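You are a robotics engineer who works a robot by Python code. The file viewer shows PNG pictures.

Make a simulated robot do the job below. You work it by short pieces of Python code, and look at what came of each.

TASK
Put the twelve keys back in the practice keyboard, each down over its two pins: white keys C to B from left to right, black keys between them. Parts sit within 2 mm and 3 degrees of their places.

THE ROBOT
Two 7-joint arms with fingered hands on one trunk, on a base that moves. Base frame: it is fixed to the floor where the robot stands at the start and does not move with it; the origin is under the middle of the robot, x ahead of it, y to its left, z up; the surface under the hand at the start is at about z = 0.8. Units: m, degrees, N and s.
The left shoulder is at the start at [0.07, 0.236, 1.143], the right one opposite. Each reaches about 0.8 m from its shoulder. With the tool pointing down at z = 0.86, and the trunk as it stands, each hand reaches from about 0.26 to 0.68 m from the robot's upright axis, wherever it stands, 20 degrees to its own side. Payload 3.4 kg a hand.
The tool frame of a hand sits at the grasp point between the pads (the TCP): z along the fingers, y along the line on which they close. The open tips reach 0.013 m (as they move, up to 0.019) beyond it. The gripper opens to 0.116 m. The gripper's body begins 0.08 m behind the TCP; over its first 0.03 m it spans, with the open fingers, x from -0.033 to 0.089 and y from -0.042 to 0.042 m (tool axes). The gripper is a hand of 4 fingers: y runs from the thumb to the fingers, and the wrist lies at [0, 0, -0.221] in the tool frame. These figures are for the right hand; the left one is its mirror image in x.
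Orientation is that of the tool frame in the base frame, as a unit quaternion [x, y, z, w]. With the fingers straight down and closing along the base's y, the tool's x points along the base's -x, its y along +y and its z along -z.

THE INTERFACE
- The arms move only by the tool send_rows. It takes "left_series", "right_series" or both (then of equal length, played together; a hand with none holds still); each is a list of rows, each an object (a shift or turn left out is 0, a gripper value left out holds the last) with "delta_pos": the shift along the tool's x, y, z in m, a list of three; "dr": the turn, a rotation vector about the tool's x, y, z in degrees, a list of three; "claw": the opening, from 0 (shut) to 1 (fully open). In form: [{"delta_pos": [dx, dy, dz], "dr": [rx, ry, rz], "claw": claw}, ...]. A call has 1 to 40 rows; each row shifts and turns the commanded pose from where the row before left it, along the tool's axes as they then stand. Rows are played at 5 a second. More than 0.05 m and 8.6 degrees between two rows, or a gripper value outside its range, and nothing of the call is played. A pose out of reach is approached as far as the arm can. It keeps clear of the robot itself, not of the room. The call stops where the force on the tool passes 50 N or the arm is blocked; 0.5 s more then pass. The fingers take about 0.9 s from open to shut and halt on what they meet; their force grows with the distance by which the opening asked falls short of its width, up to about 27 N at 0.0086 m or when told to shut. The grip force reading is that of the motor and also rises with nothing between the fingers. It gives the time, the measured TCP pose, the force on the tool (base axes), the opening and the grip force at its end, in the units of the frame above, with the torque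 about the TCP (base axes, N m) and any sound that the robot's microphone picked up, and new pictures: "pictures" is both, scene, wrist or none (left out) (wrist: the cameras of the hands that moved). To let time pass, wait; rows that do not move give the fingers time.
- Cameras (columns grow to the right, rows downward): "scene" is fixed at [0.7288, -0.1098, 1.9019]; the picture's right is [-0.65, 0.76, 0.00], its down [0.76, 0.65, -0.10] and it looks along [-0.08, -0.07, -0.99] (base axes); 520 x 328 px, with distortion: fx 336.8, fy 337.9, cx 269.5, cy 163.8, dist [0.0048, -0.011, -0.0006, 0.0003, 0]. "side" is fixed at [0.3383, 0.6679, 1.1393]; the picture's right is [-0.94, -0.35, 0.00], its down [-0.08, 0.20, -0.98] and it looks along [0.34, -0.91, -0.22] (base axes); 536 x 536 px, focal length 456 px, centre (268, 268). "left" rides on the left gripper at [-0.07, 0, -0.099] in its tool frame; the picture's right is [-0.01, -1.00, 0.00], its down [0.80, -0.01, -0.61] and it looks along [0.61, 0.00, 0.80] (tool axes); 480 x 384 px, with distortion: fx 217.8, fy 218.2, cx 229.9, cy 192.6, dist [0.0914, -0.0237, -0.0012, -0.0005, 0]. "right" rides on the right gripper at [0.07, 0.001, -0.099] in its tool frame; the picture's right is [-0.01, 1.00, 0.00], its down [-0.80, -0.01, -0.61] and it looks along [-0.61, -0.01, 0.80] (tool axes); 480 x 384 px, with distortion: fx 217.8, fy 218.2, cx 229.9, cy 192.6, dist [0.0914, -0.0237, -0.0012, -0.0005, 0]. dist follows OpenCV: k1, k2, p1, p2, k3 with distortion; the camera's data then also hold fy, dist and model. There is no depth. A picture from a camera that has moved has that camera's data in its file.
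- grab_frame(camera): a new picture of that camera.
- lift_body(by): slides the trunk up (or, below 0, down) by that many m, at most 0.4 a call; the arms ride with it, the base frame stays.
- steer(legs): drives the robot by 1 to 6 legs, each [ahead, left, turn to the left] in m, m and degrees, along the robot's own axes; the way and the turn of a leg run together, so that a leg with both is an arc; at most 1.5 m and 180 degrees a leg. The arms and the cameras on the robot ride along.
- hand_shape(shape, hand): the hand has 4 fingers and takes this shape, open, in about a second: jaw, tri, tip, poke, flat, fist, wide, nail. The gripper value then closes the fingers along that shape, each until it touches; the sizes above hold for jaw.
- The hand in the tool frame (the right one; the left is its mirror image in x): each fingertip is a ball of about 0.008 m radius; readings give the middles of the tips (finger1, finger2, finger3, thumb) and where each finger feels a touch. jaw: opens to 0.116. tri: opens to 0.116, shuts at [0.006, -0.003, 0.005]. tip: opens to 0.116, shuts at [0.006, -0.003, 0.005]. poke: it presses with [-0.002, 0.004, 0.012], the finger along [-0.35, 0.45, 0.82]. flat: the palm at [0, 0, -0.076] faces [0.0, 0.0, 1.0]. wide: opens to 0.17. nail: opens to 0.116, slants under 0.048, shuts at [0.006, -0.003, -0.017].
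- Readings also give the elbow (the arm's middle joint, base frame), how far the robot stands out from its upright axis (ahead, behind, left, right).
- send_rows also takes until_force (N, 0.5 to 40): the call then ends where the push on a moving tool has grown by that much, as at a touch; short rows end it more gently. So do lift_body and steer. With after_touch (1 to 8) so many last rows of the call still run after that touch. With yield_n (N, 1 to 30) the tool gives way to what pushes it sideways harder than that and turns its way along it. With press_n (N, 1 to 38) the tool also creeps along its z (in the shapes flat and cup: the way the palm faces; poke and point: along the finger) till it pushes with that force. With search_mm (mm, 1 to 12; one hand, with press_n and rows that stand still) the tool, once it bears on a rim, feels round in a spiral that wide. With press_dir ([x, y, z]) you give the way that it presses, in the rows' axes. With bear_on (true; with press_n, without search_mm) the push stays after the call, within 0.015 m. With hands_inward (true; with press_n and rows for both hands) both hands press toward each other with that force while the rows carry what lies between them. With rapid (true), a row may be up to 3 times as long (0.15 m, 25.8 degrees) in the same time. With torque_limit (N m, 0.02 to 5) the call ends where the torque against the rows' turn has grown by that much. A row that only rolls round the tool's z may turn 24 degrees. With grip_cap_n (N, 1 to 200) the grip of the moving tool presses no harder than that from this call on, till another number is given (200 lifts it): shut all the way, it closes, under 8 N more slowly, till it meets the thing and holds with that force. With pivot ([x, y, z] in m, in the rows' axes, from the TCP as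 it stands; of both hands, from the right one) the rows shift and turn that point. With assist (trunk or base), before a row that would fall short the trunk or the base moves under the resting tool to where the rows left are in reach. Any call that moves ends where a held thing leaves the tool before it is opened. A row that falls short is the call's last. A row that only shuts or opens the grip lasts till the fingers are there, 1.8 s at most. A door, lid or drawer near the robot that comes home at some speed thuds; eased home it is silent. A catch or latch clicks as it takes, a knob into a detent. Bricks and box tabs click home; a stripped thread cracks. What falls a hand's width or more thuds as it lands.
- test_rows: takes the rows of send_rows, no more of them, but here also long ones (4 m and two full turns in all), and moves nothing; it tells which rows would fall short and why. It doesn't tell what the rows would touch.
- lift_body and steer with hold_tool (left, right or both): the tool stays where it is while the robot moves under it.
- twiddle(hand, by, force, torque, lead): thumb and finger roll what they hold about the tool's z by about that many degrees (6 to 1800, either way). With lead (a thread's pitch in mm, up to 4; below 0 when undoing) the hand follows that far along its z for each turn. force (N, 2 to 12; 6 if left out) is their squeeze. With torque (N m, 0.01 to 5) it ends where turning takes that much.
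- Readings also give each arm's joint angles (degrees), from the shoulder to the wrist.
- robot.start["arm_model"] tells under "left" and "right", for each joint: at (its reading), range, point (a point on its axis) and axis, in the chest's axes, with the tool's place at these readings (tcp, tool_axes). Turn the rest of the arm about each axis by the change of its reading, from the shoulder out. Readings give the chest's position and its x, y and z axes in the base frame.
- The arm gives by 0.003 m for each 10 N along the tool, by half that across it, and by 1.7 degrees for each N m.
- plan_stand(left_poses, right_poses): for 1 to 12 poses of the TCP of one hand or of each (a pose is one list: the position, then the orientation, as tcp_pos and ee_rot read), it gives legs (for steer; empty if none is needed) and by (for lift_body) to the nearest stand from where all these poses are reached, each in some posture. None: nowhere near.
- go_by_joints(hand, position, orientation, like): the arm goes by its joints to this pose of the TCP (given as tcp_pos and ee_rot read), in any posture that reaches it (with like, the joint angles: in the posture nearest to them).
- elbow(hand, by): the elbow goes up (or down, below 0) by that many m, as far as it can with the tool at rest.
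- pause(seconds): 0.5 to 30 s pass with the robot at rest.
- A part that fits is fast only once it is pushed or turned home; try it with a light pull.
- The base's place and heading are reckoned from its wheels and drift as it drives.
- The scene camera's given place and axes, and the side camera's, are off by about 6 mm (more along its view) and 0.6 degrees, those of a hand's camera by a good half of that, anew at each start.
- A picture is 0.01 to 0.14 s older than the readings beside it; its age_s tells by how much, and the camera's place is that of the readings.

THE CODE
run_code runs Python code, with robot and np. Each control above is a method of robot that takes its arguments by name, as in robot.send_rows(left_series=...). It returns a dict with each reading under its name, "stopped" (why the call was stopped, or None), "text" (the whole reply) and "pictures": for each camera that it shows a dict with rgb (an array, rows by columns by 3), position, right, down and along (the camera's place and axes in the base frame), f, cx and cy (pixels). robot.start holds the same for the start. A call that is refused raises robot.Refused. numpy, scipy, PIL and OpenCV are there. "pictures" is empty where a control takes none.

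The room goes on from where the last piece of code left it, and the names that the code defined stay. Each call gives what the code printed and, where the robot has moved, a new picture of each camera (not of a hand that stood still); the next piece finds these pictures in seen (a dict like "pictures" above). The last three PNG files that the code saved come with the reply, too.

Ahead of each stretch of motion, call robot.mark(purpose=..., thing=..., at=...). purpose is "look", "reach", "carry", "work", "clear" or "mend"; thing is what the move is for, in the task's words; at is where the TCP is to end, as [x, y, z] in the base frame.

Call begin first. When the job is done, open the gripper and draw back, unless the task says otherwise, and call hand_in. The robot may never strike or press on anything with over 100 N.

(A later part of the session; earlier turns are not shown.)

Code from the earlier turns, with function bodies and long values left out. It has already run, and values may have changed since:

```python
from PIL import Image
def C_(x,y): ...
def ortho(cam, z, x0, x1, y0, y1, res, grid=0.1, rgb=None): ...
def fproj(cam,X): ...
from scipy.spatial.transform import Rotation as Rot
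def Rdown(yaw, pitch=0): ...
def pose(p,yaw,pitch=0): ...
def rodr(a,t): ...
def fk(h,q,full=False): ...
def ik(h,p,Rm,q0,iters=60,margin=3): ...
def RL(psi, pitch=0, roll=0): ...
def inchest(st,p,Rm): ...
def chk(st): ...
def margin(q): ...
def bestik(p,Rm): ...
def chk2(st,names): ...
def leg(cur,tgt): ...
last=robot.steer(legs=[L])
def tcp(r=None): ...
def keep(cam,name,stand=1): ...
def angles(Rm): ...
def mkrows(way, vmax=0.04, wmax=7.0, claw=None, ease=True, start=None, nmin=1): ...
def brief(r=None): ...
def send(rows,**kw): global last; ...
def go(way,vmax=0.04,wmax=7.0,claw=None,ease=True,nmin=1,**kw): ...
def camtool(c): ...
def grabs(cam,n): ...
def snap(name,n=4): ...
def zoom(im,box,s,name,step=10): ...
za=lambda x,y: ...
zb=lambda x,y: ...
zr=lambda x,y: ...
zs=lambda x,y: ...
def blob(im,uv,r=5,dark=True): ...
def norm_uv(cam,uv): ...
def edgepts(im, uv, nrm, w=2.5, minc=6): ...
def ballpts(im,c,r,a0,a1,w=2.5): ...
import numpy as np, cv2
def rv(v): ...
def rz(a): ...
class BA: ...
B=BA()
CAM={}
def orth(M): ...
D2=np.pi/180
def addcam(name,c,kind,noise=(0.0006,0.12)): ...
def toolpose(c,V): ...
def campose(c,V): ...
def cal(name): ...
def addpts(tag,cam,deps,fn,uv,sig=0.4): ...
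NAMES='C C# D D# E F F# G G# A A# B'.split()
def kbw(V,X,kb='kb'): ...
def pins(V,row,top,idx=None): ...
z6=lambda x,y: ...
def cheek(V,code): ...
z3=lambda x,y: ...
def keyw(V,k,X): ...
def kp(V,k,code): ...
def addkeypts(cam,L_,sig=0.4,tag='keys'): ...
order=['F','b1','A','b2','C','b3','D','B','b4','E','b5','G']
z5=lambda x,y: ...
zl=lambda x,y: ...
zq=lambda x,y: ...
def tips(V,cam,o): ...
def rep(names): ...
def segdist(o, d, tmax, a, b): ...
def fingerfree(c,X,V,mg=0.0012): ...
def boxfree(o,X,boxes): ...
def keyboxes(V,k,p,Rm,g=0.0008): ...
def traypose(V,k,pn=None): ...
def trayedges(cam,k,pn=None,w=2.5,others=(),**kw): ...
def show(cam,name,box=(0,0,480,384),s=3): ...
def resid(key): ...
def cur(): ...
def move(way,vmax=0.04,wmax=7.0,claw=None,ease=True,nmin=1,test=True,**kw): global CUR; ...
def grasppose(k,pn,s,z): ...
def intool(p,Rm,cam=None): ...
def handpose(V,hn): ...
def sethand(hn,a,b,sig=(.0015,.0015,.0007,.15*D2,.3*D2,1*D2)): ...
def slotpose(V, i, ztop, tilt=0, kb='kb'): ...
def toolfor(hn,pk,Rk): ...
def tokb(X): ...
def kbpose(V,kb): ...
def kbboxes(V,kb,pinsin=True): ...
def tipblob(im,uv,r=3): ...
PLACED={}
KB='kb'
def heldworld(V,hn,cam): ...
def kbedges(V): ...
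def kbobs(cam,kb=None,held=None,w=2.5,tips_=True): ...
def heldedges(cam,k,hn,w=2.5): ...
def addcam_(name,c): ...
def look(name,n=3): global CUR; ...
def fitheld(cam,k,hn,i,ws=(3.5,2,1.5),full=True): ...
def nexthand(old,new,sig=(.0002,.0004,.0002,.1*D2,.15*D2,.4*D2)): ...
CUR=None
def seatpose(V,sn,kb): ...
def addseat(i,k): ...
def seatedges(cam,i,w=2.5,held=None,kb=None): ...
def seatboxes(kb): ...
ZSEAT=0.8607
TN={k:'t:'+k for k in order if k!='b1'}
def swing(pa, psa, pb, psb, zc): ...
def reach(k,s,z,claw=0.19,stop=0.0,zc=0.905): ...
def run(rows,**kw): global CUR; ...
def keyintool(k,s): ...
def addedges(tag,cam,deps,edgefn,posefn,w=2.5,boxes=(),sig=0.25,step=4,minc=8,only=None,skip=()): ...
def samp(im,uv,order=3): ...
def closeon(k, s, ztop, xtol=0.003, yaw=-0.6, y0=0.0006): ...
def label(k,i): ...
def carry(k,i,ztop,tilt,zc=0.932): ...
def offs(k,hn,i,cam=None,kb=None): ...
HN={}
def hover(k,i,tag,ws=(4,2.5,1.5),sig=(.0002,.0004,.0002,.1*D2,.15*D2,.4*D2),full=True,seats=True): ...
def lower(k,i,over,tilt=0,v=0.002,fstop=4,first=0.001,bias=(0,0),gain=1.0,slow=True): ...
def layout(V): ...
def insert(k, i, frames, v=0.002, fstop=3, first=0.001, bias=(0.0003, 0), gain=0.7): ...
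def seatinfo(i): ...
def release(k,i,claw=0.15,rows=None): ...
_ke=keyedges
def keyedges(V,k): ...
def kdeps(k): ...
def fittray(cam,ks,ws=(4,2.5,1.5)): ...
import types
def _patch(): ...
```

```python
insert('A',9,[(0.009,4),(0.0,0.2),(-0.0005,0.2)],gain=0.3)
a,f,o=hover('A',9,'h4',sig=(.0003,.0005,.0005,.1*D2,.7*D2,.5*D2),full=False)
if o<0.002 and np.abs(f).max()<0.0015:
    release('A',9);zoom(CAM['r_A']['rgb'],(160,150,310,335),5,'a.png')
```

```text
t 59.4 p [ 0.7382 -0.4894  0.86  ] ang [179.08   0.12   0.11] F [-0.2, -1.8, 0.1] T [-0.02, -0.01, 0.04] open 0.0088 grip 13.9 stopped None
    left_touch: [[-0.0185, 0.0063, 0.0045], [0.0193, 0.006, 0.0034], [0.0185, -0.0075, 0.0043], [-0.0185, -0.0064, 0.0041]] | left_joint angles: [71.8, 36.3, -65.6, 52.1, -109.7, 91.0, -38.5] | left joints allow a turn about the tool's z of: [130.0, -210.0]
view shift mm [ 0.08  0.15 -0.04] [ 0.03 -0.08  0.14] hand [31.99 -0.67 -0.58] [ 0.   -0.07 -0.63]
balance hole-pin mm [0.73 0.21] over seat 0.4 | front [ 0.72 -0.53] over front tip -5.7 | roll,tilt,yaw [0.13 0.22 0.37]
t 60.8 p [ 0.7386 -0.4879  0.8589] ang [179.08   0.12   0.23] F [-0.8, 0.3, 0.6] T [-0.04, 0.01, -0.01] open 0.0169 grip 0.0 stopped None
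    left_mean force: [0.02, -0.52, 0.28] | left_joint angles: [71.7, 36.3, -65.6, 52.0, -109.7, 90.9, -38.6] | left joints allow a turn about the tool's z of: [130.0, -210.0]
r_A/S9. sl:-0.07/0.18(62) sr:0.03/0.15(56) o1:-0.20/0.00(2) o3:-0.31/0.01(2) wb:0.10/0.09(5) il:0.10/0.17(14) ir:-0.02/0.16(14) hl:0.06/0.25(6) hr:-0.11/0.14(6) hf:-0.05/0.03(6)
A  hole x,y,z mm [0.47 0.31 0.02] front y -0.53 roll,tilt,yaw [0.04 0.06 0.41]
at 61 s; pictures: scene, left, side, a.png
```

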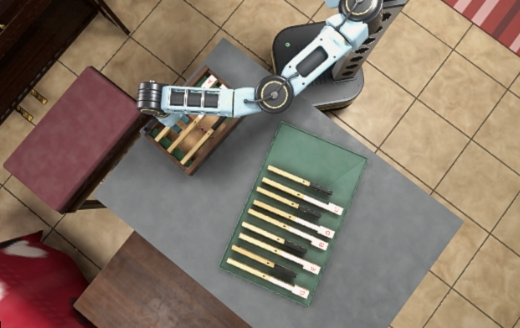

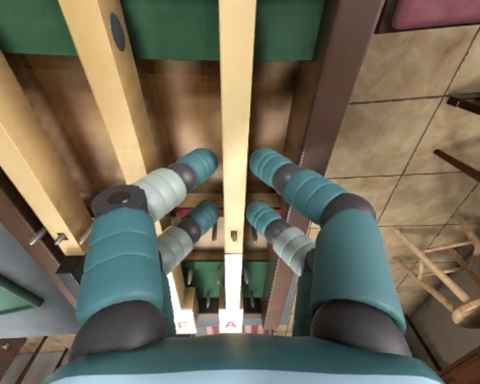

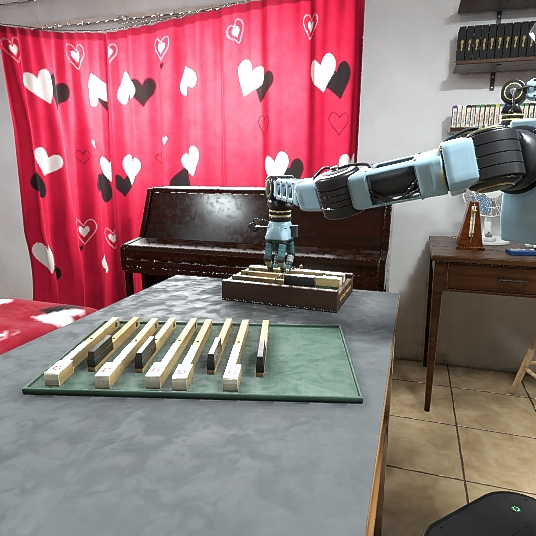

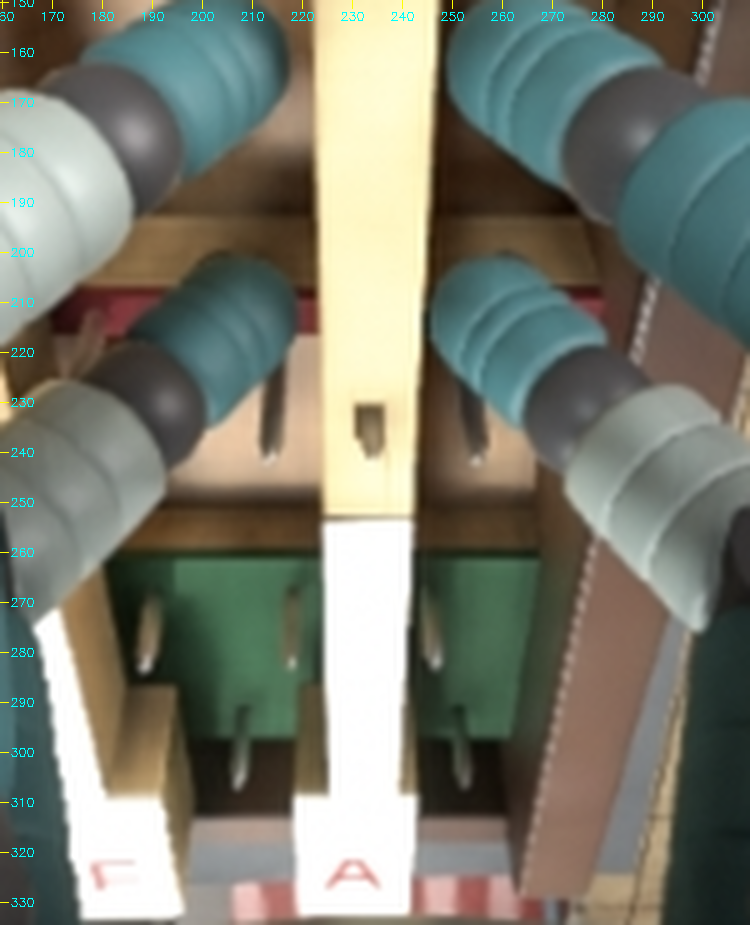

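```python
def reach(k,s,z,claw=0.19,stop=0.0,zc=0.908,ff=(-0.002,0.0,0.0),yaw=-0.6):
    g,Rg=grasppose(k,TN[k],s,z);p0,R0_=cur();a0=angles(R0_)[0];a1=np.degrees(B.val[TN[k]][2])+yaw;Rg=RL(a1)
    robot.mark(purpose='reach',thing=('black key' if k[0]=='b' else 'white key '+k),at=[float(x) for x in g])
    g=g+ff;zt=0.876
    zc=max(zc,p0[2]+0.036)
    way=[(p0+[0,0,0.02],R0_)]+swing(p0.copy(),a0,g.copy(),a1,zc)+[(np.r_[g[:2],zt],Rg)]
    rows=mkrows(way,0.04,7,None,True,start=cur())
    d=zt-g[2]-stop;w=np.array([1.25,1.25,1,.7,.35]) if d>0.03 else np.array([1.2,1,.5]);w=w/w.sum()
    rows=rows[:-1]+[dict(rows[-1],delta_pos=list(np.add(rows[-1]['delta_pos'],[0,0,d*w[0]])))]+[{'delta_pos':[0,0,float(d*x)]} for x in w[1:]]
    for r in rows[3:]: r['claw']=claw
    return rows,g,Rg
rows,g,Rg=reach('b2',0.047,0.8410,claw=0.18)
run(rows)
look('g_b2');fittray('g_b2',['b2','C','b3']);resid('g_b2/Et:b2.');g,e=keyintool('b2',0.047);show('g_b2','a.png',s=2);
```

```text
t 65.9 p [ 0.6069 -0.0111  0.8435] ang [107.41  -0.16  -0.02] F [-0.7, 0.3, -0.5] T [0.01, 0.01, 0.0] open 0.0209 grip 0.1 stopped None
    left_joint angles: [59.8, 122.6, -91.2, 101.2, -78.3, 61.0, -147.2] | left joints allow a turn about the tool's z of: [20.0, -360.0]
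g_b2/Et:b2. sl:-0.03/0.11(33) sr:-0.07/0.13(33) o1:0.29/0.06(4) o2:-0.16/0.12(4) o3:-0.11/0.01(2) o4:-0.24/0.04(2) kb:0.01/0.02(4) kf:-0.06/0.02(4)
b2 grip point in tool mm [-1.15 -0.11 18.17] rot [-0.23 -0.24 -0.7 ]
at 66 s; pictures: scene, left, side, a.png
```

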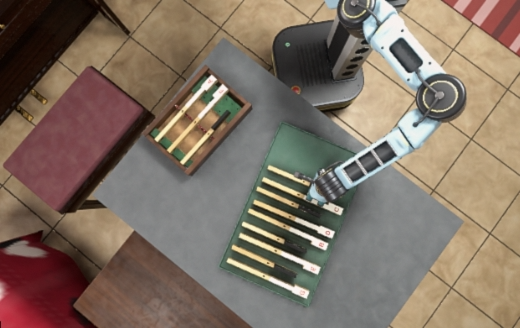

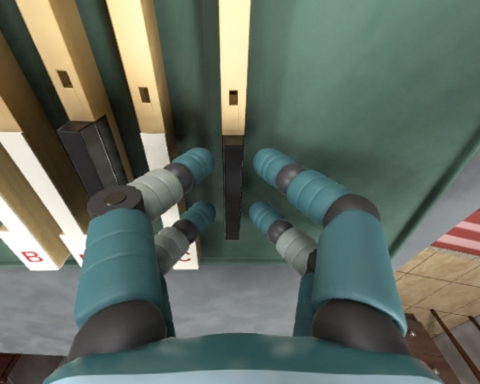

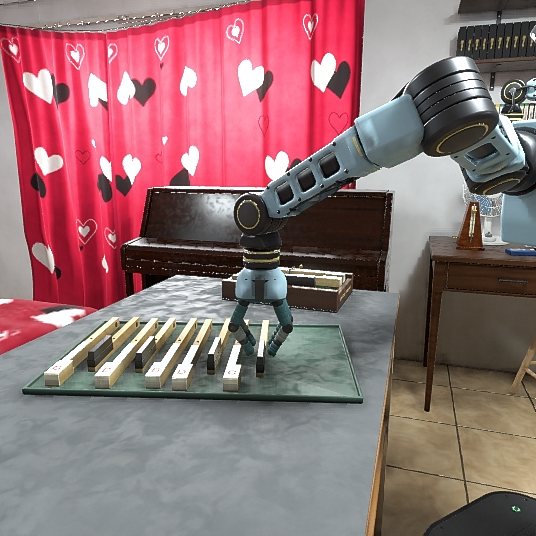

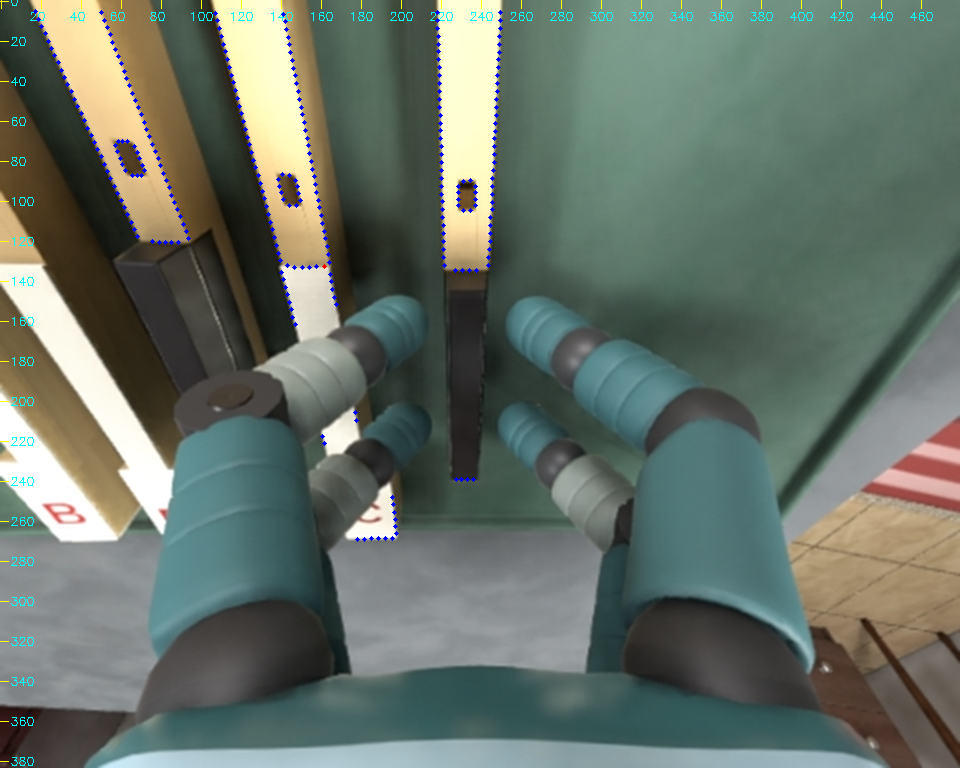

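```python
def closeon(k,s,ztop,xtol=0.003,yaw=-0.6,y0=0.0004):
    g,e=keyintool(k,s)
    dx=g[0]-np.clip(g[0],-xtol,xtol)
    run([{'delta_pos':[dx,0.8*(g[1]-y0),0.85*(g[2]-ztop)],'dr':[0,0,0.8*(e[2]-yaw)]},{'claw':0.0}],grip_cap_n=14)
    cam='c_'+k;look(cam);old=TN[k];new=old+'@c';B.par(new,B.val[old].copy(),[.002,.002,.03]);TN[k]=new
    near=[o for o in TN if abs(order.index(o)-order.index(k))<=2 and o!=k]
    for w in (4,2.5,1.5):
        for o in near+[k]: trayedges(cam,o,TN[o],w=w,others=[TN[q][2:] for q in near+[k] if q!=o],skip=('kl','kr'))
        B.solve(free=['v:'+cam,new],iters=5)
    resid(cam+'/E'+new+'.');keyintool(k,s)
    sethand('h:'+k,*intool(*traypose(B.val,k,new)),sig=(.001,.001,.0005,.15*D2,.6*D2,1*D2));del TN[k]
    assert len(last.get('left_touch',[]))==4
closeon('b2',0.047,0.0143)
carry('b2',10,0.903,0)
hover('b2',10,'h1');show('h1_b2','a.png');
```

```text
b2 grip point in tool mm [-1.15 -0.11 18.17] rot [-0.23 -0.24 -0.7 ]
t 67.2 p [ 0.6056 -0.0104  0.8403] ang [107.41  -0.16  -0.02] F [0.7, 0.2, -0.3] T [0.0, -0.01, 0.01] open 0.0052 grip 14.2 stopped None
    left_touch: [[-0.0184, 0.0061, 0.0045], [0.0183, 0.0047, 0.0035], [0.0189, -0.0047, 0.0059], [-0.0183, -0.0049, 0.0056]] | left_joint angles: [59.8, 122.2, -91.5, 101.1, -78.4, 60.6, -147.0] | left joints allow a turn about the tool's z of: [20.0, -360.0]
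c_b2/Et:b2@c. sl:0.02/0.10(34) sr:-0.01/0.11(34) o1:0.13/0.05(4) o2:-0.15/0.08(4) o3:0.06/0.02(2) o4:-0.06/0.00(2) kb:0.07/0.09(4) kf:-0.10/0.02(4)
b2 grip point in tool mm [-0.28  0.21 15.18] rot [-0.17 -0.19 -0.42]
h:b2 [-0.0473  0.0006  0.015 ] [-0.1742 -0.1905 -0.4199]
t 72.1 p [ 0.6565 -0.5041  0.9159] ang [178.97  -0.34   0.12] F [0.3, -0.7, -0.8] T [0.02, 0.09, 0.0] open 0.0058 grip 13.5 stopped None
    left_touch: [[-0.0194, 0.0061, 0.0045], [0.0193, 0.0045, 0.0038], [0.0185, -0.0055, 0.0049], [-0.0184, -0.0041, 0.0039]] | left_joint angles: [68.7, 42.5, -58.3, 79.6, -108.5, 103.1, -20.6] | left joints allow a turn about the tool's z of: [150.0, -200.0]
view shift mm [-0.68 -1.4  -0.67] [-0.06 -0.04  0.02] hand [-47.79   1.02  14.81] [-0.18  0.59 -0.84]
balance hole-pin mm [-0.98 -0.76] over seat 41.1 | front [-0.97 -1.15] over front tip 36.9 | roll,tilt,yaw [-0.01 -0.9   0.28]
at 72 s; pictures: scene, left, side, a.png
```

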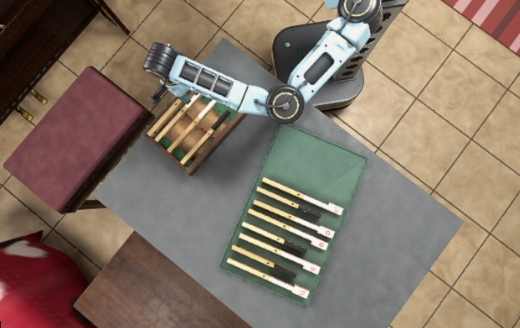

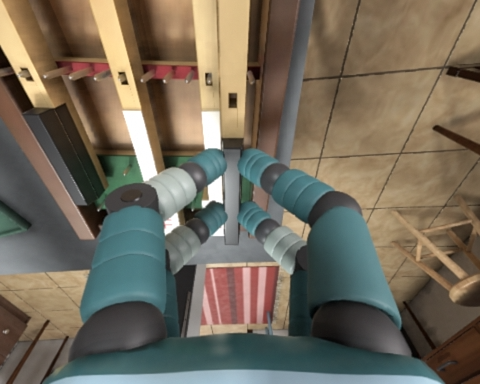

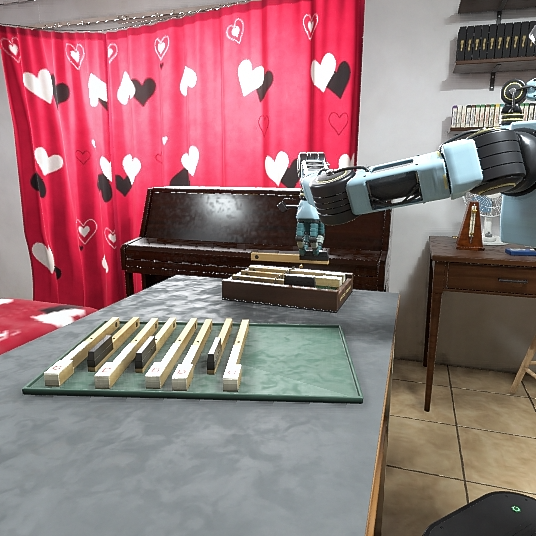

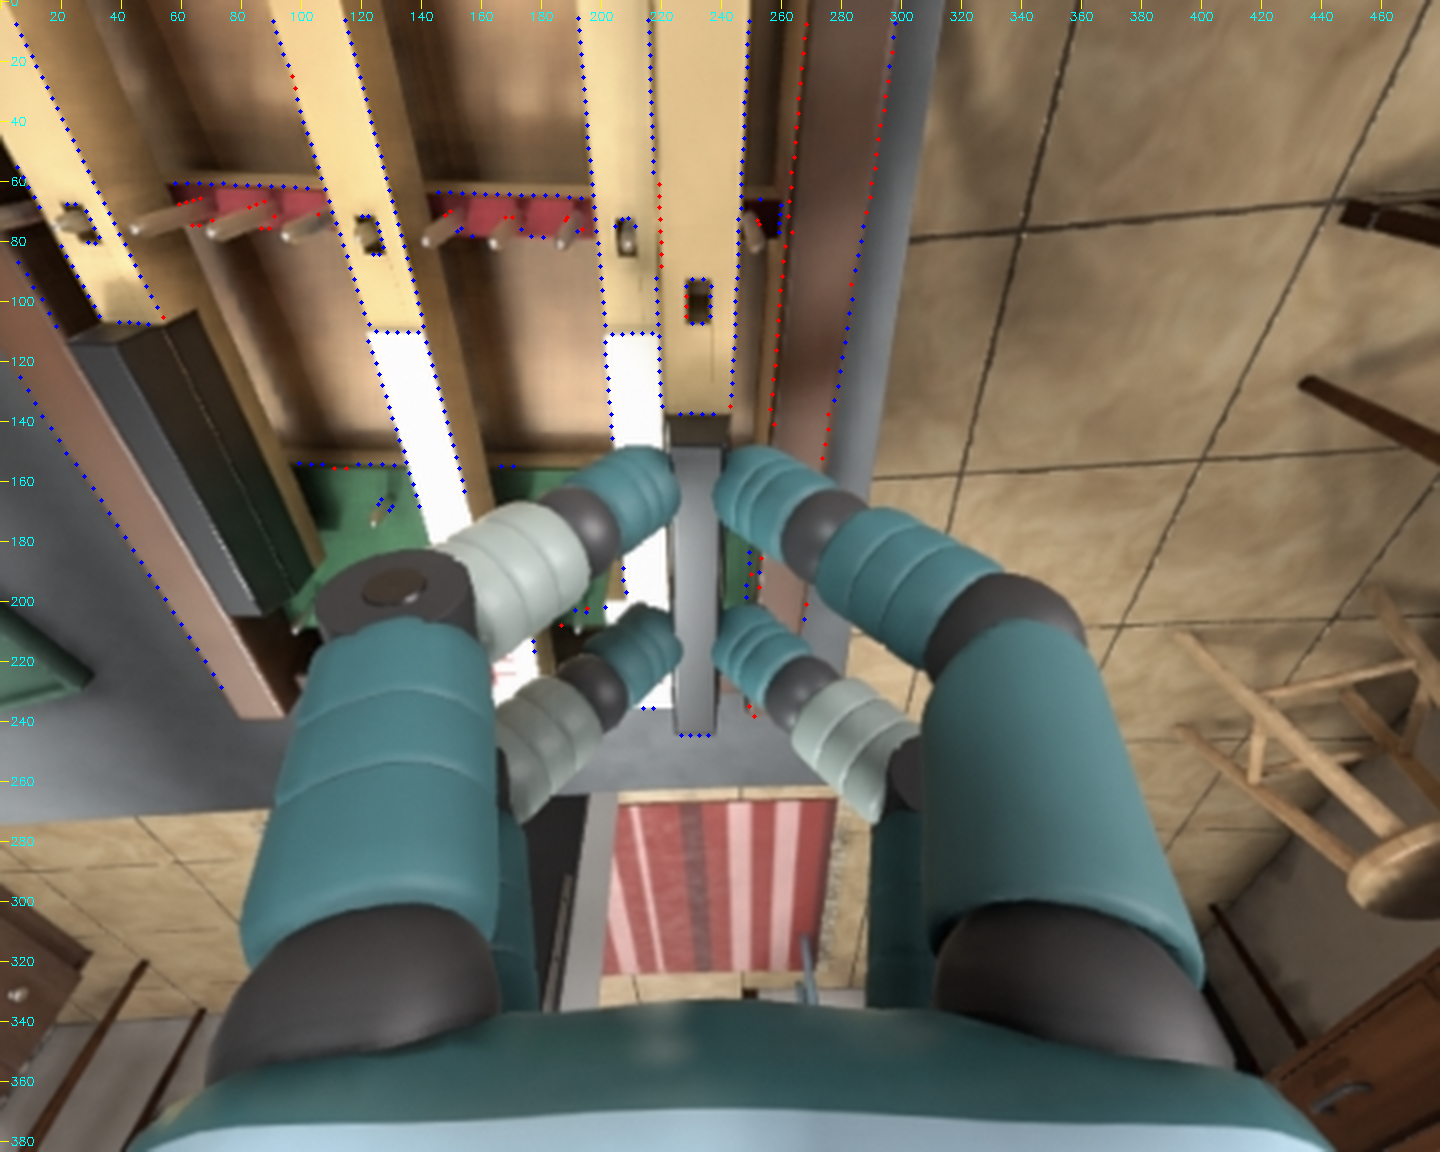

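```python
def gaps(k,i,pose=None):
    V=B.val;p,Rm=pose or heldworld(V,HN[k],CUR);Z=rz(V[KB][3]);H=V['kdim'][6]
    def side(k,p,Rm,x,s,z):
        head=k[0]!='b' and x>V['kdim'][2]
        y=(V['ho:'+k][0]+s*(V['kdim'][5]-.0003)/2) if head else s*(V['kdim'][4]+V['kw:'+k][0]-.0002)/2
        return ((p+Rm@[x,y,z]-V[KB][:3])@Z)[1]
    out=[]
    for dj in(-1,1,-2,2):
        j=i+dj
        if j not in PLACED: continue
        kk=PLACED[j];q,Rq=seatpose(V,'s:%d'%j,KB);s=np.sign(dj)
        xs=([0.093,0,-0.122] if abs(dj)==1 else [])+([0.146] if k[0]!='b' and kk[0]!='b' else [])
        if xs: out.append(NAMES[j]+' '+str([round(float(s*(side(k,p,Rm,x,s,-H)-side(kk,q,Rq,x,-s,0))*1e3),2) for x in xs]))
    print('gaps (front,hole,tail,head) mm:',out)
for j in PLACED: seatinfo(j)
gaps('b2',10)
lower('b2',10,0.029,1.5,v=0.005,fstop=None,first=0.004,gain=0.65)
hover('b2',10,'h2');gaps('b2',10)
```

```text
C# hole x,y,z mm [-0.42 -0.05 -0.75] front y 0.26 roll,tilt,yaw [-1.25 -0.32  0.08]
F  hole x,y,z mm [-0.3  -0.49 -0.48] front y -0.92 roll,tilt,yaw [ 0.47 -0.14  0.16]
A  hole x,y,z mm [ 0.51  0.23 -0.32] front y -0.69 roll,tilt,yaw [0.14 0.   0.43]
gaps (front,hole,tail,head) mm: ['A [1.86, 2.1, 2.42]']
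t 73.3 p [ 0.6552 -0.5035  0.9027] ang [178.97   1.95   0.21] F [1.2, 0.1, -0.8] T [-0.02, 0.05, 0.0] open 0.0059 grip 13.8 stopped None
    left_touch: [[-0.019, 0.0055, 0.0054], [0.0188, 0.0047, 0.004], [0.0189, -0.0047, 0.0055], [-0.0197, -0.0043, 0.0051]] | left_joint angles: [67.0, 43.8, -59.1, 82.3, -110.4, 100.6, -19.3] | left joints allow a turn about the tool's z of: [150.0, -200.0]
view shift mm [ 0.41 -0.2  -0.97] [-0.01  0.02 -0.11] hand [-47.71   0.68  15.1 ] [-0.17  0.8  -0.29]
balance hole-pin mm [-0.03  0.4 ] over seat 29.1 | front [-0.01  0.76] over front tip 21.9 | roll,tilt,yaw [ 0.07  1.17 -0.26]
gaps (front,hole,tail,head) mm: ['A [-0.17, 0.92, 2.35]']
at 73 s; pictures: scene, left, side
```

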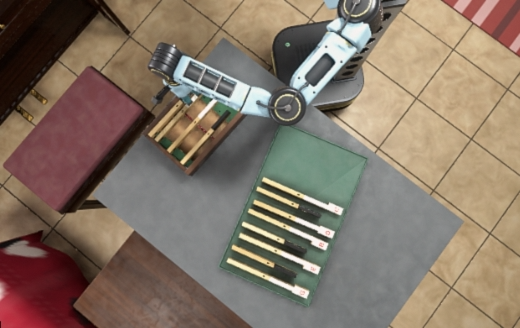

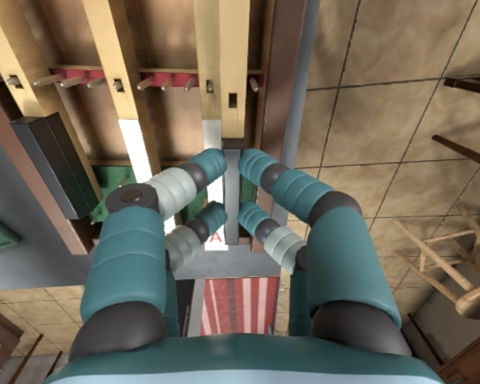

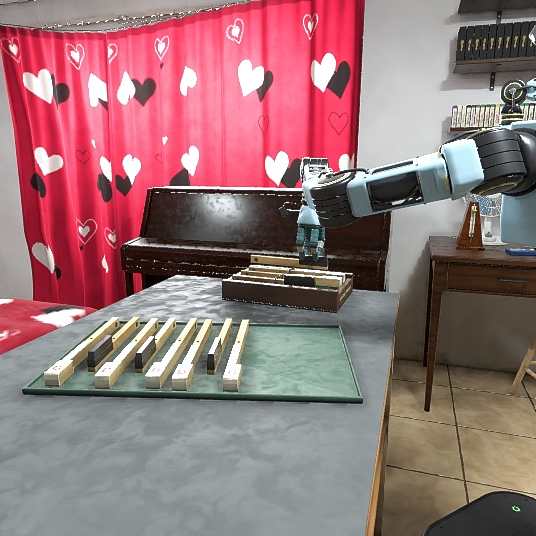

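```python
def overlay(cam,k,hn,box,s):
    o=show(cam,None,box,s);cc=cal(cam);p,Rm=heldworld(B.val,hn,cam);b=B.val['bdim'];w=0.0062
    for y,z,col in((-w,0,(255,255,0)),(w,0,(255,255,0)),(-.0045,b[3],(0,255,0)),(.0045,b[3],(0,255,0))):
        for u in fproj(cc,np.array([[x,y,z] for x in(0.021,0.045,0.08,0.093)])@Rm.T+p): cv2.circle(o,(int((u[0]-box[0]+.5)*s),int((u[1]-box[1]+.5)*s)),2,col,-1)
    return o
Image.fromarray(np.hstack([overlay('h1_b2','b2','h:b2',(200,0,265,255),6),overlay('h2_b2','b2','h2:b2',(200,0,265,255),6),overlay('h2_b1','b1','h2:b1',(200,0,265,255),6)])).save('a.png')
resid('h1_b2/H.');resid('h2_b2/H.')
```

```text
h1_b2/H. sl:0.18/0.73(34) sr:0.07/0.21(34) o1:-0.51/0.02(4) o2:-0.16/0.08(4) o3:0.01/0.03(2) o4:0.07/0.01(2) kb:-0.07/0.02(4) kf:0.02/0.06(4)
h2_b2/H. sl:-0.15/0.35(34) sr:-0.08/0.22(34) o1:0.07/0.02(4) o2:0.43/0.14(4) o3:0.02/0.01(2) o4:0.08/0.00(2) kb:-0.06/0.02(4) kf:0.04/0.09(4)
at 73 s; pictures: a.png
```

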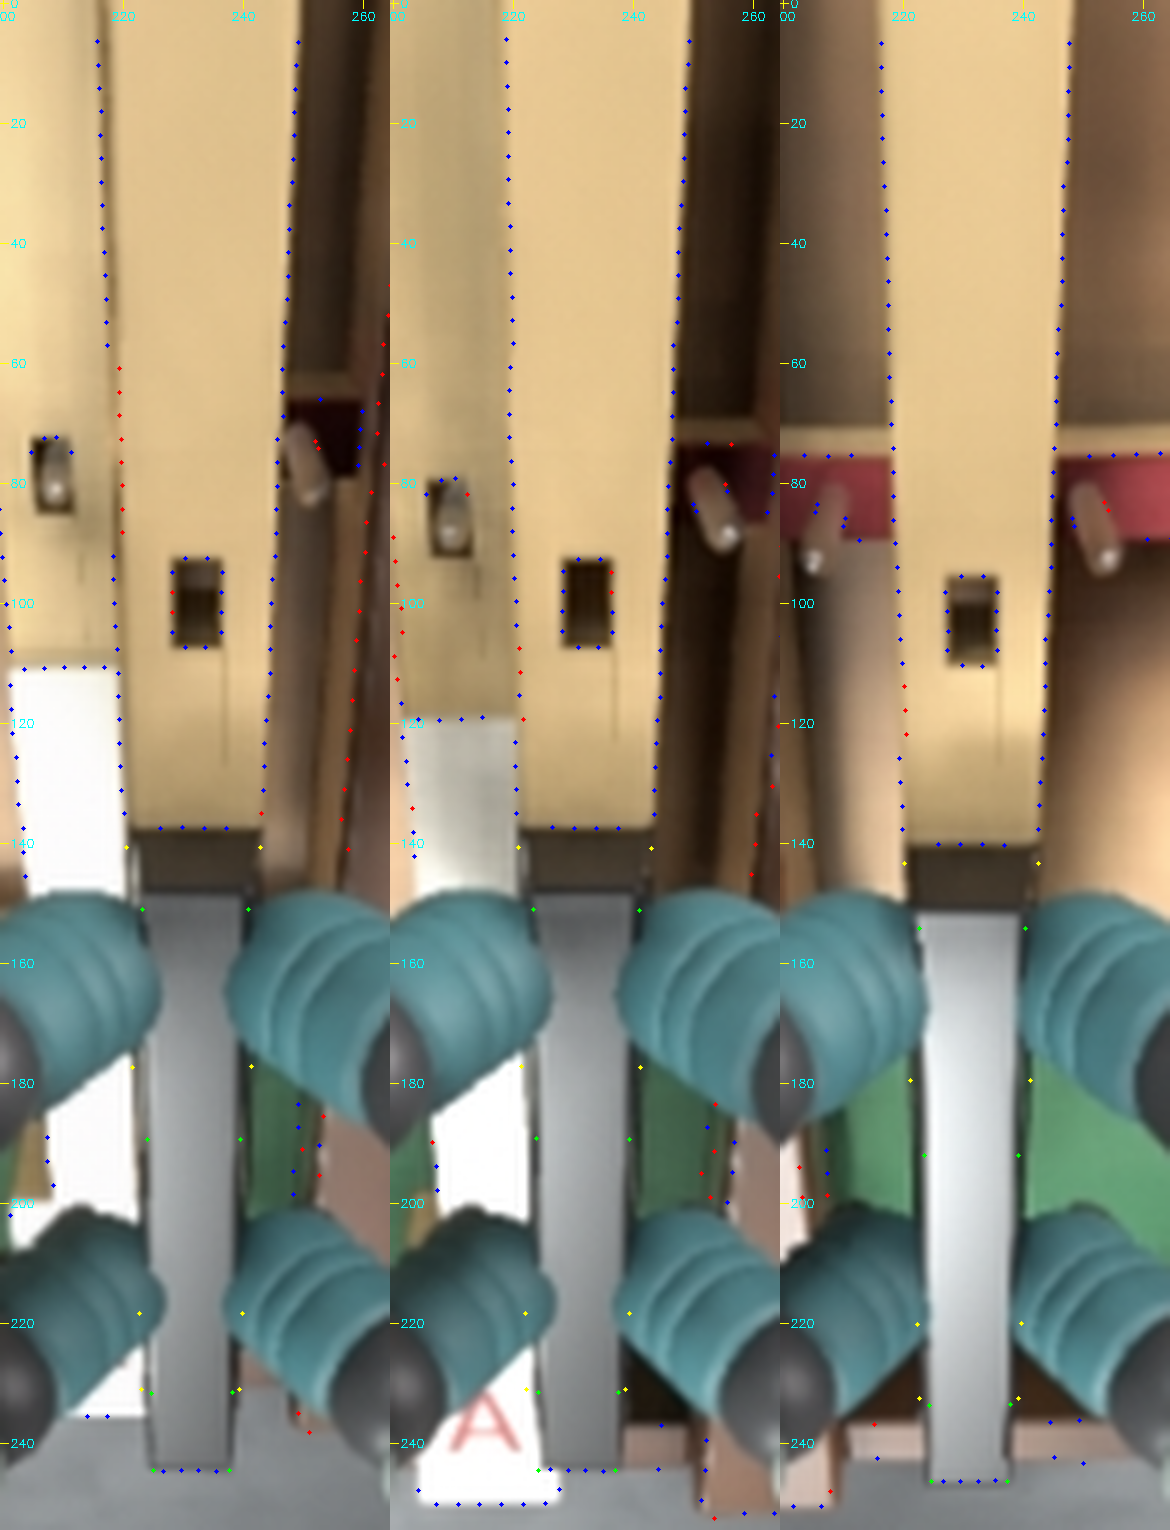

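```python
_ep=edgepts;PLAT=[0]
def edgepts(im,uv,nrm,w=2.5,minc=6):
    q,ok,b=_ep(im,uv,nrm,w,minc)
    if PLAT[0]:
        d=np.linalg.norm(samp(im,q+2.5*nrm)-samp(im,q-2.5*nrm),axis=1);ok=ok&(d>PLAT[0])&(b>0.25*d)
    return q,ok,b
def heldedges(cam,k,hn,w=2.5):
    eb='eb:'+cam
    if eb not in B.val or B.pri[eb][1][0]>1e-4: B.par(eb,[-0.00008,0,0],[0.00005,0.00008,0.0003])
    def ef(V):
        E=keyedges(V,k);b=V[eb];O={}
        for n,(a,c) in E.items():
            d={'sl':[0,-b[0],0],'sr':[0,b[0],0],'il':[0,-b[1],0],'ir':[0,b[1],0],'hl':[0,-b[1],0],'hr':[0,b[1],0],'o3':[b[2],0,0]}.get(n,[0,0,0])
            O[n]=(np.add(a,d),np.add(c,d))
        return O
    side=('sl','sr','il','ir','hl','hr')
    addedges('H.',cam,kdeps(k)+[hn,eb],ef,lambda V:heldworld(V,hn,cam),w,skip=('kl','kr')+side,sig=0.2)
    PLAT[0]=80
    try: addedges('Hs.',cam,kdeps(k)+[hn,eb],ef,lambda V:heldworld(V,hn,cam),min(w,2),only=side,sig=0.3)
    finally: PLAT[0]=0
HS=(.0007,.00025,.0005,.15*D2,.6*D2,.15*D2)
B.pri['h:b2'][1][:]=HS
nexthand('h:b2','h2:b2',(.0002,.00015,.0002,.1*D2,.15*D2,.1*D2))
for w in(2,1.5):
    heldedges('h1_b2','b2','h:b2',w);heldedges('h2_b2','b2','h2:b2',w);B.solve(free=['h:b2','h2:b2','eb:h1_b2','eb:h2_b2'])
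for c_ in('h1_b2','h2_b2'):resid(c_+'/H.');resid(c_+'/Hs.')
print(B.val['h2:b2'][:3],np.degrees(B.val['h2:b2'][3:]));offs('b2','h2:b2',10);gaps('b2',10)
```

```text
h1_b2/H. o1:-0.31/0.04(4) o2:0.05/0.09(4) o3:0.01/0.04(2) o4:0.06/0.00(2) kb:-0.07/0.03(4) kf:0.00/0.05(4)
h1_b2/Hs. sl:0.60/0.17(7) sr:0.07/0.16(32)
h2_b2/H. o1:-0.01/0.03(4) o2:0.32/0.13(4) o3:0.01/0.01(2) o4:0.06/0.00(2) kb:-0.04/0.02(4) kf:0.04/0.09(4)
h2_b2/Hs. sl:-0.22/0.16(8) sr:-0.01/0.16(34)
[-0.0476  0.0007  0.0154] [-0.1645  0.9512 -0.4435]
balance hole-pin mm [-0.16  0.44] over seat 28.8 | front [-0.15  0.58] over front tip 21.8 | roll,tilt,yaw [ 0.07  1.02 -0.1 ]
gaps (front,hole,tail,head) mm: ['A [0.04, 0.88, 1.98]']
at 73 s; pictures: none, as the robot has not moved
```

```python
def insert(k,i,frames,v=0.002,fstop=3,first=0.0007,bias=(0.0002,0),gain=0.7,dyaw=0.0,rgain=0.85):
    p0,R0_=cur();hn=HN[k];a,b=handpose(B.val,hn)
    pk0,Rk0=heldworld(B.val,hn,CUR);H=B.val['kdim'][6];hb=np.array([0,0,-H])
    o0=(pk0+Rk0@hb)[2]+H-ZSEAT
    pk,Rk=slotpose(B.val,i,ZSEAT+o0,frames[0][1],KB);Zk=rz(B.val[KB][3])
    tgt=pk+Rk@hb+Zk@[bias[0],bias[1],0];keepoff=(1-gain)*np.r_[(pk0+Rk0@hb-tgt)[:2],0]
    e=Rot.from_matrix((Zk@rz(np.pi)).T@Rk0).as_euler('ZYX');yaw=dyaw*D2+(1-rgain)*(e[0]-dyaw*D2);roll=0.5*e[2]
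    def tp(o,t):
        Rk=Zk@rz(np.pi+yaw)@rv([0,t*D2,0])@rv([roll,0,0]);pb=tgt+keepoff+[0,0,o-o0]
        return toolfor(hn,pb-Rk@hb,Rk)
    seq=[(o0-first,frames[0][1])]
    for (o,t) in frames:
        oa,ta=seq[-1]
        if o>=oa: continue
        n=max(1,int(np.ceil(abs(oa-o)/v-0.2)));seq+=[(oa+(o-oa)*(j+1)/n,ta+(t-ta)*(j+1)/n) for j in range(n)]
    rows=[];pp,RR=p0,R0_
    for o,t in seq:
        pn,Rn=tp(o,t)
        rows.append({'delta_pos':RR.T@(pn-pp),'dr':Rot.from_matrix(RR.T@Rn).as_rotvec(degrees=True)});pp,RR=pn,Rn
    return run(rows,**({'until_force':fstop} if fstop else {}))
LOOSE=(.0003,.0005,.0005,.1*D2,.7*D2,.5*D2);TIGHT=(.0002,.00015,.0002,.1*D2,.15*D2,.1*D2)
insert('b2',10,[(0.027,1.3),(0.006,1.3),(0.0,0)],bias=(0,-0.0001),dyaw=0.2,gain=0.8)
a,f,o=hover('b2',10,'h3',sig=LOOSE,full=False);gaps('b2',10)
zoom(CAM['h3_b2']['rgb'],(150,50,310,290),5,'a.png');
```

```text
t 77.0 p [ 0.6566 -0.502   0.875 ] ang [178.97   1.26   0.33] F [0.1, 0.9, 0.6] T [0.01, -0.01, -0.01] open 0.0059 grip 13.6 stopped None
    left_touch: [[-0.0188, 0.0067, 0.0051], [0.0189, 0.0046, 0.0047], [0.0187, -0.0056, 0.0052], [-0.0189, -0.0041, 0.004]] | left_joint angles: [64.6, 43.2, -60.1, 80.6, -111.2, 97.3, -20.3] | left joints allow a turn about the tool's z of: [150.0, -200.0]
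view shift mm [ 0.75 -0.92  0.04] [-0.12 -0.04 -0.06] hand [-47.67   0.84  15.27] [-0.16  0.87 -0.46]
balance hole-pin mm [ 0.07 -0.52] over seat 0.9 | front [ 0.07 -0.31] over front tip -5.3 | roll,tilt,yaw [ 0.26  0.38 -0.15]
gaps (front,hole,tail,head) mm: ['A [0.87, 1.83, 3.08]']
at 77 s; pictures: scene, left, side, a.png
```

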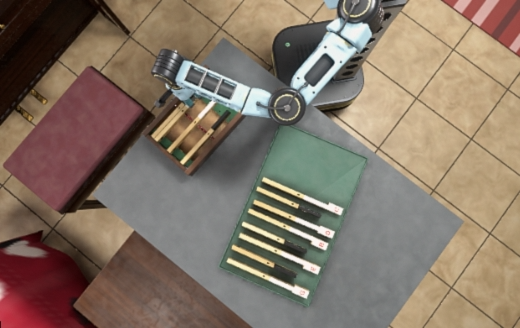

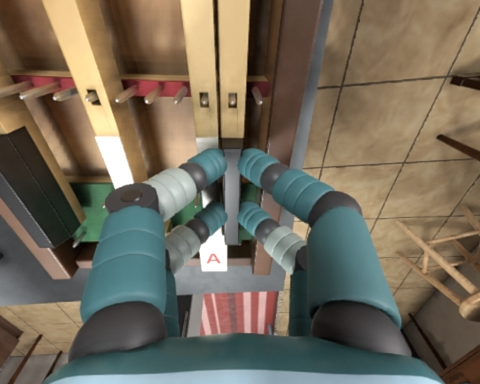

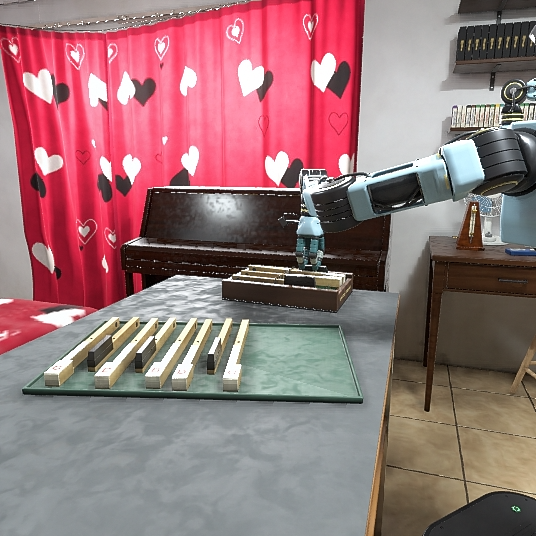

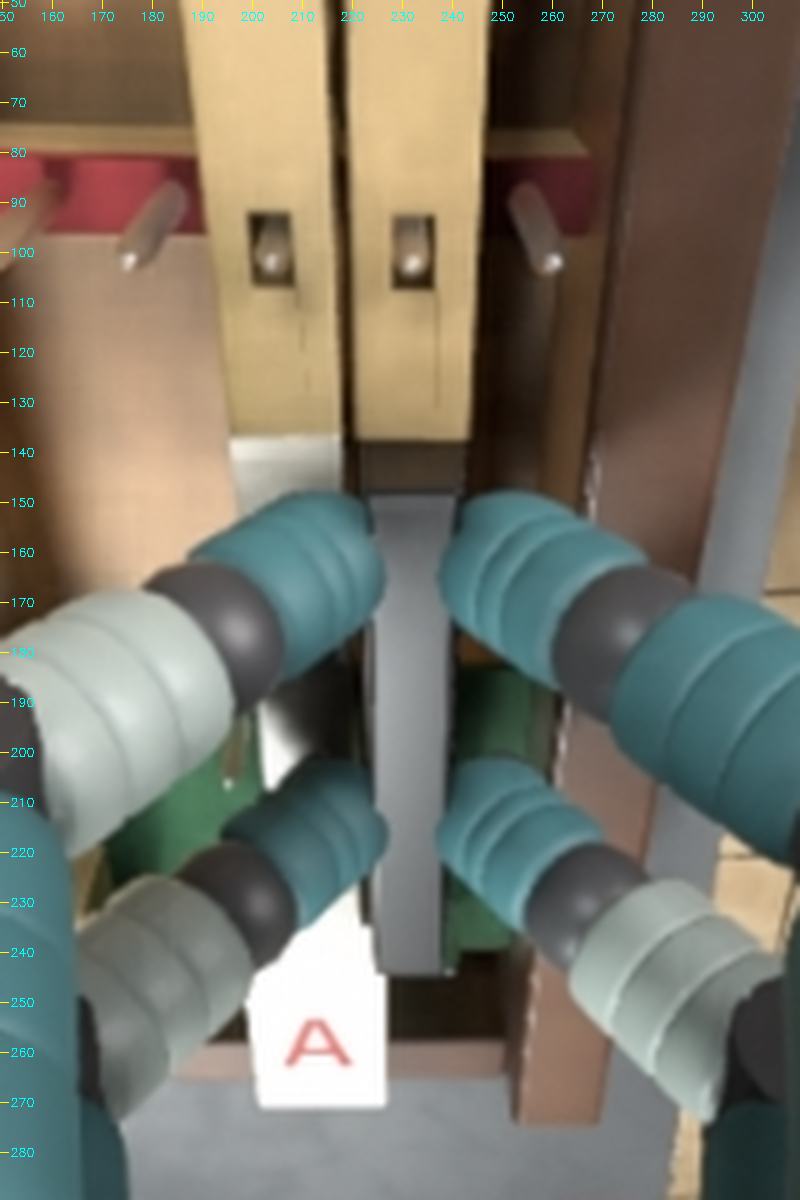

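```python
release('b2',10,claw=0.13)
rows,g,Rg=reach('b3',0.047,0.8400,claw=0.18)
run(rows)
look('g_b3');fittray('g_b3',['b3','C','D','B']);resid('g_b3/Et:b3.');g,e=keyintool('b3',0.047);print(B.val['kw:C'],B.val['kw:D']);show('g_b3','a.png',s=2);
```

```text
t 78.1 p [ 0.6569 -0.5025  0.8749] ang [178.97   1.38   0.33] F [0.6, -0.2, 0.3] T [0.02, -0.02, 0.0] open 0.0138 grip 0.0 stopped None
    left_mean force: [-0.2, 0.64, 1.08] | left_touch: [[-0.0199, 0.0163, 0.0147], -, -, -] | left_joint angles: [64.6, 43.2, -60.1, 80.6, -111.3, 97.3, -20.2] | left joints allow a turn about the tool's z of: [150.0, -200.0]
r_b2/S10. sl:-0.00/0.11(34) sr:0.04/0.11(34) o1:-0.03/0.00(1) o2:-0.06/0.12(4) o3:-0.07/0.00(2) kb:0.04/0.03(4) kf:-0.00/0.06(4)
A# hole x,y,z mm [ 0.01 -0.49 -0.21] front y -0.71 roll,tilt,yaw [ 0.02 -0.4   0.15]
t 83.5 p [0.6818 0.0062 0.8439] ang [106.67  -0.41   0.02] F [-0.4, 0.4, -0.3] T [-0.01, 0.0, -0.01] open 0.021 grip 0.1 stopped None
    left_joint angles: [48.9, 108.8, -80.1, 78.4, -70.7, 64.5, -157.0] | left joints allow a turn about the tool's z of: [10.0, -360.0]
g_b3/Et:b3. sl:-0.05/0.13(33) sr:0.12/0.14(33) o1:-0.01/0.14(4) o2:-0.03/0.17(4) o3:0.13/0.01(2) o4:-0.07/0.01(2) kb:0.13/0.04(4) kf:-0.10/0.03(4)
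b3 grip point in tool mm [-0.52  1.42 18.9 ] rot [-0.14 -0.35 -0.53]
[0.0007] [0.0006]
at 84 s; pictures: scene, left, side, a.png
```

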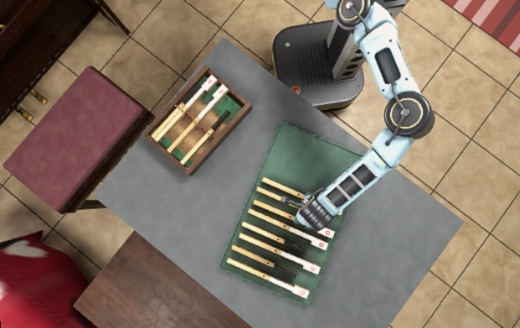

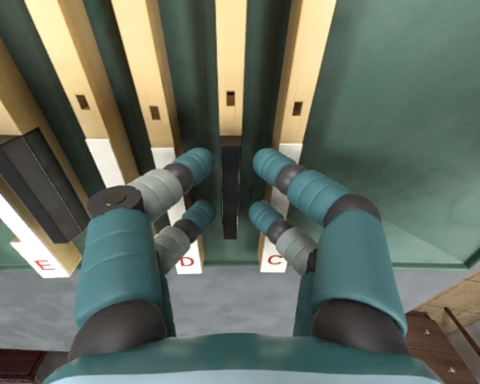

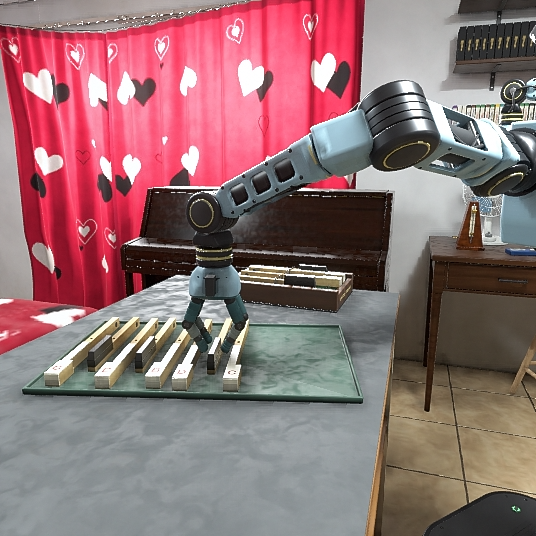

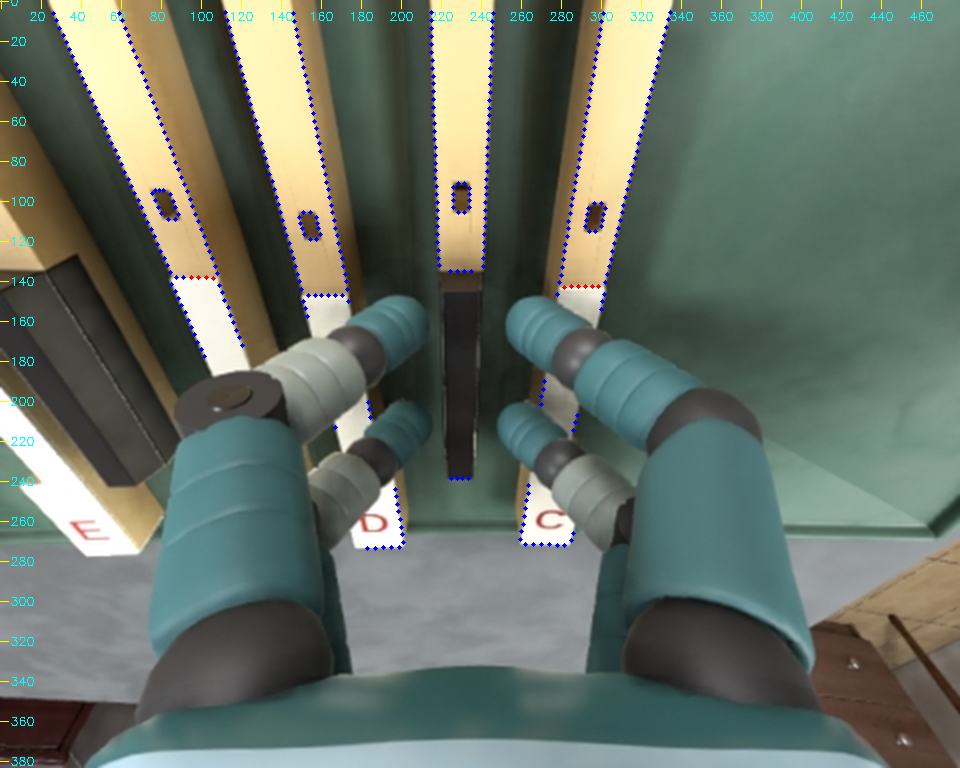

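```python
def closeon(k,s,ztop,xtol=0.003,yaw=-0.6,y0=0.0004):
    g,e=keyintool(k,s)
    dx=g[0]-np.clip(g[0],-xtol,xtol)
    run([{'delta_pos':[dx,0.8*(g[1]-y0),0.85*(g[2]-ztop)],'dr':[0,0,0.8*(e[2]-yaw)]},{'claw':0.0}],grip_cap_n=14)
    cam='c_'+k;look(cam);old=TN[k];new=old+'@c';B.par(new,B.val[old].copy(),[.002,.002,.03]);TN[k]=new
    near=[o for o in TN if abs(order.index(o)-order.index(k))<=2 and o!=k]
    for w in (4,2.5,1.5):
        for o in near+[k]: trayedges(cam,o,TN[o],w=w,others=[TN[q][2:] for q in near+[k] if q!=o],skip=('kl','kr'))
        B.solve(free=['v:'+cam,new],iters=5)
    resid(cam+'/E'+new+'.');keyintool(k,s)
    sethand('h:'+k,*intool(*traypose(B.val,k,new)),sig=HS);del TN[k]
    assert len(last.get('left_touch',[]))==4
closeon('b3',0.047,0.0148)
carry('b3',6,0.903,2.0)
hover('b3',6,'h1');gaps('b3',6)
for j in PLACED: seatinfo(j)
```

```text
b3 grip point in tool mm [-0.52  1.42 18.9 ] rot [-0.14 -0.35 -0.53]
t 84.9 p [0.6819 0.0072 0.84  ] ang [106.67  -0.57  -0.  ] F [0.7, -0.1, 0.1] T [0.0, -0.01, -0.02] open 0.0083 grip 13.8 stopped None
    left_touch: [[-0.0194, 0.0049, 0.0054], [0.019, 0.0035, 0.0044], [0.0182, -0.0057, 0.005], [-0.0188, -0.0058, 0.0041]] | left_joint angles: [48.8, 108.3, -80.6, 78.0, -70.6, 64.0, -157.0] | left joints allow a turn about the tool's z of: [10.0, -330.0]
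c_b3/Et:b3@c. sl:-0.04/0.15(34) sr:0.03/0.08(34) o1:0.11/0.08(4) o2:-0.12/0.05(4) o3:-0.19/0.16(2) o4:-0.02/0.25(2) kb:-0.00/0.11(4) kf:0.16/0.04(4)
b3 grip point in tool mm [-0.19 -0.68 14.54] rot [-0.13 -0.35 -0.8 ]
h:b3 [-0.0472 -0.      0.0143] [-0.1296 -0.3457 -0.8027]
t 90.1 p [ 0.6529 -0.4468  0.9134] ang [178.51   1.72  -0.25] F [-0.3, -0.2, -0.8] T [-0.02, 0.02, -0.01] open 0.0083 grip 14.1 stopped None
    left_touch: [[-0.0188, 0.0054, 0.005], [0.0188, 0.0035, 0.0051], [0.0195, -0.0065, 0.0042], [-0.0189, -0.0045, 0.0042]] | left_joint angles: [60.3, 53.0, -51.3, 92.3, -109.2, 103.7, -20.8] | left joints allow a turn about the tool's z of: [150.0, -200.0]
view shift mm [-0.08 -0.88 -0.35] [-0.08  0.06  0.09] hand [-47.35  -0.31  14.57] [-0.13  0.23 -0.77]
balance hole-pin mm [-3.01  0.87] over seat 40.9 | front [-2.99  0.84] over front tip 33.1 | roll,tilt,yaw [-0.24  1.46  0.02]
gaps (front,hole,tail,head) mm: ['F [-0.44, -0.23, 0.03]']
C# hole x,y,z mm [-0.46 -0.06 -0.55] front y 0.23 roll,tilt,yaw [-1.26 -0.36  0.1 ]
F  hole x,y,z mm [-0.26 -0.47 -0.33] front y -0.75 roll,tilt,yaw [ 0.11 -0.17  0.14]
A  hole x,y,z mm [ 0.27  0.23 -0.39] front y -0.72 roll,tilt,yaw [0.56 0.07 0.37]
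A# hole x,y,z mm [-0.06 -0.47 -0.31] front y -0.73 roll,tilt,yaw [ 0.2  -0.42  0.14]
at 90 s; pictures: scene, left, side
```

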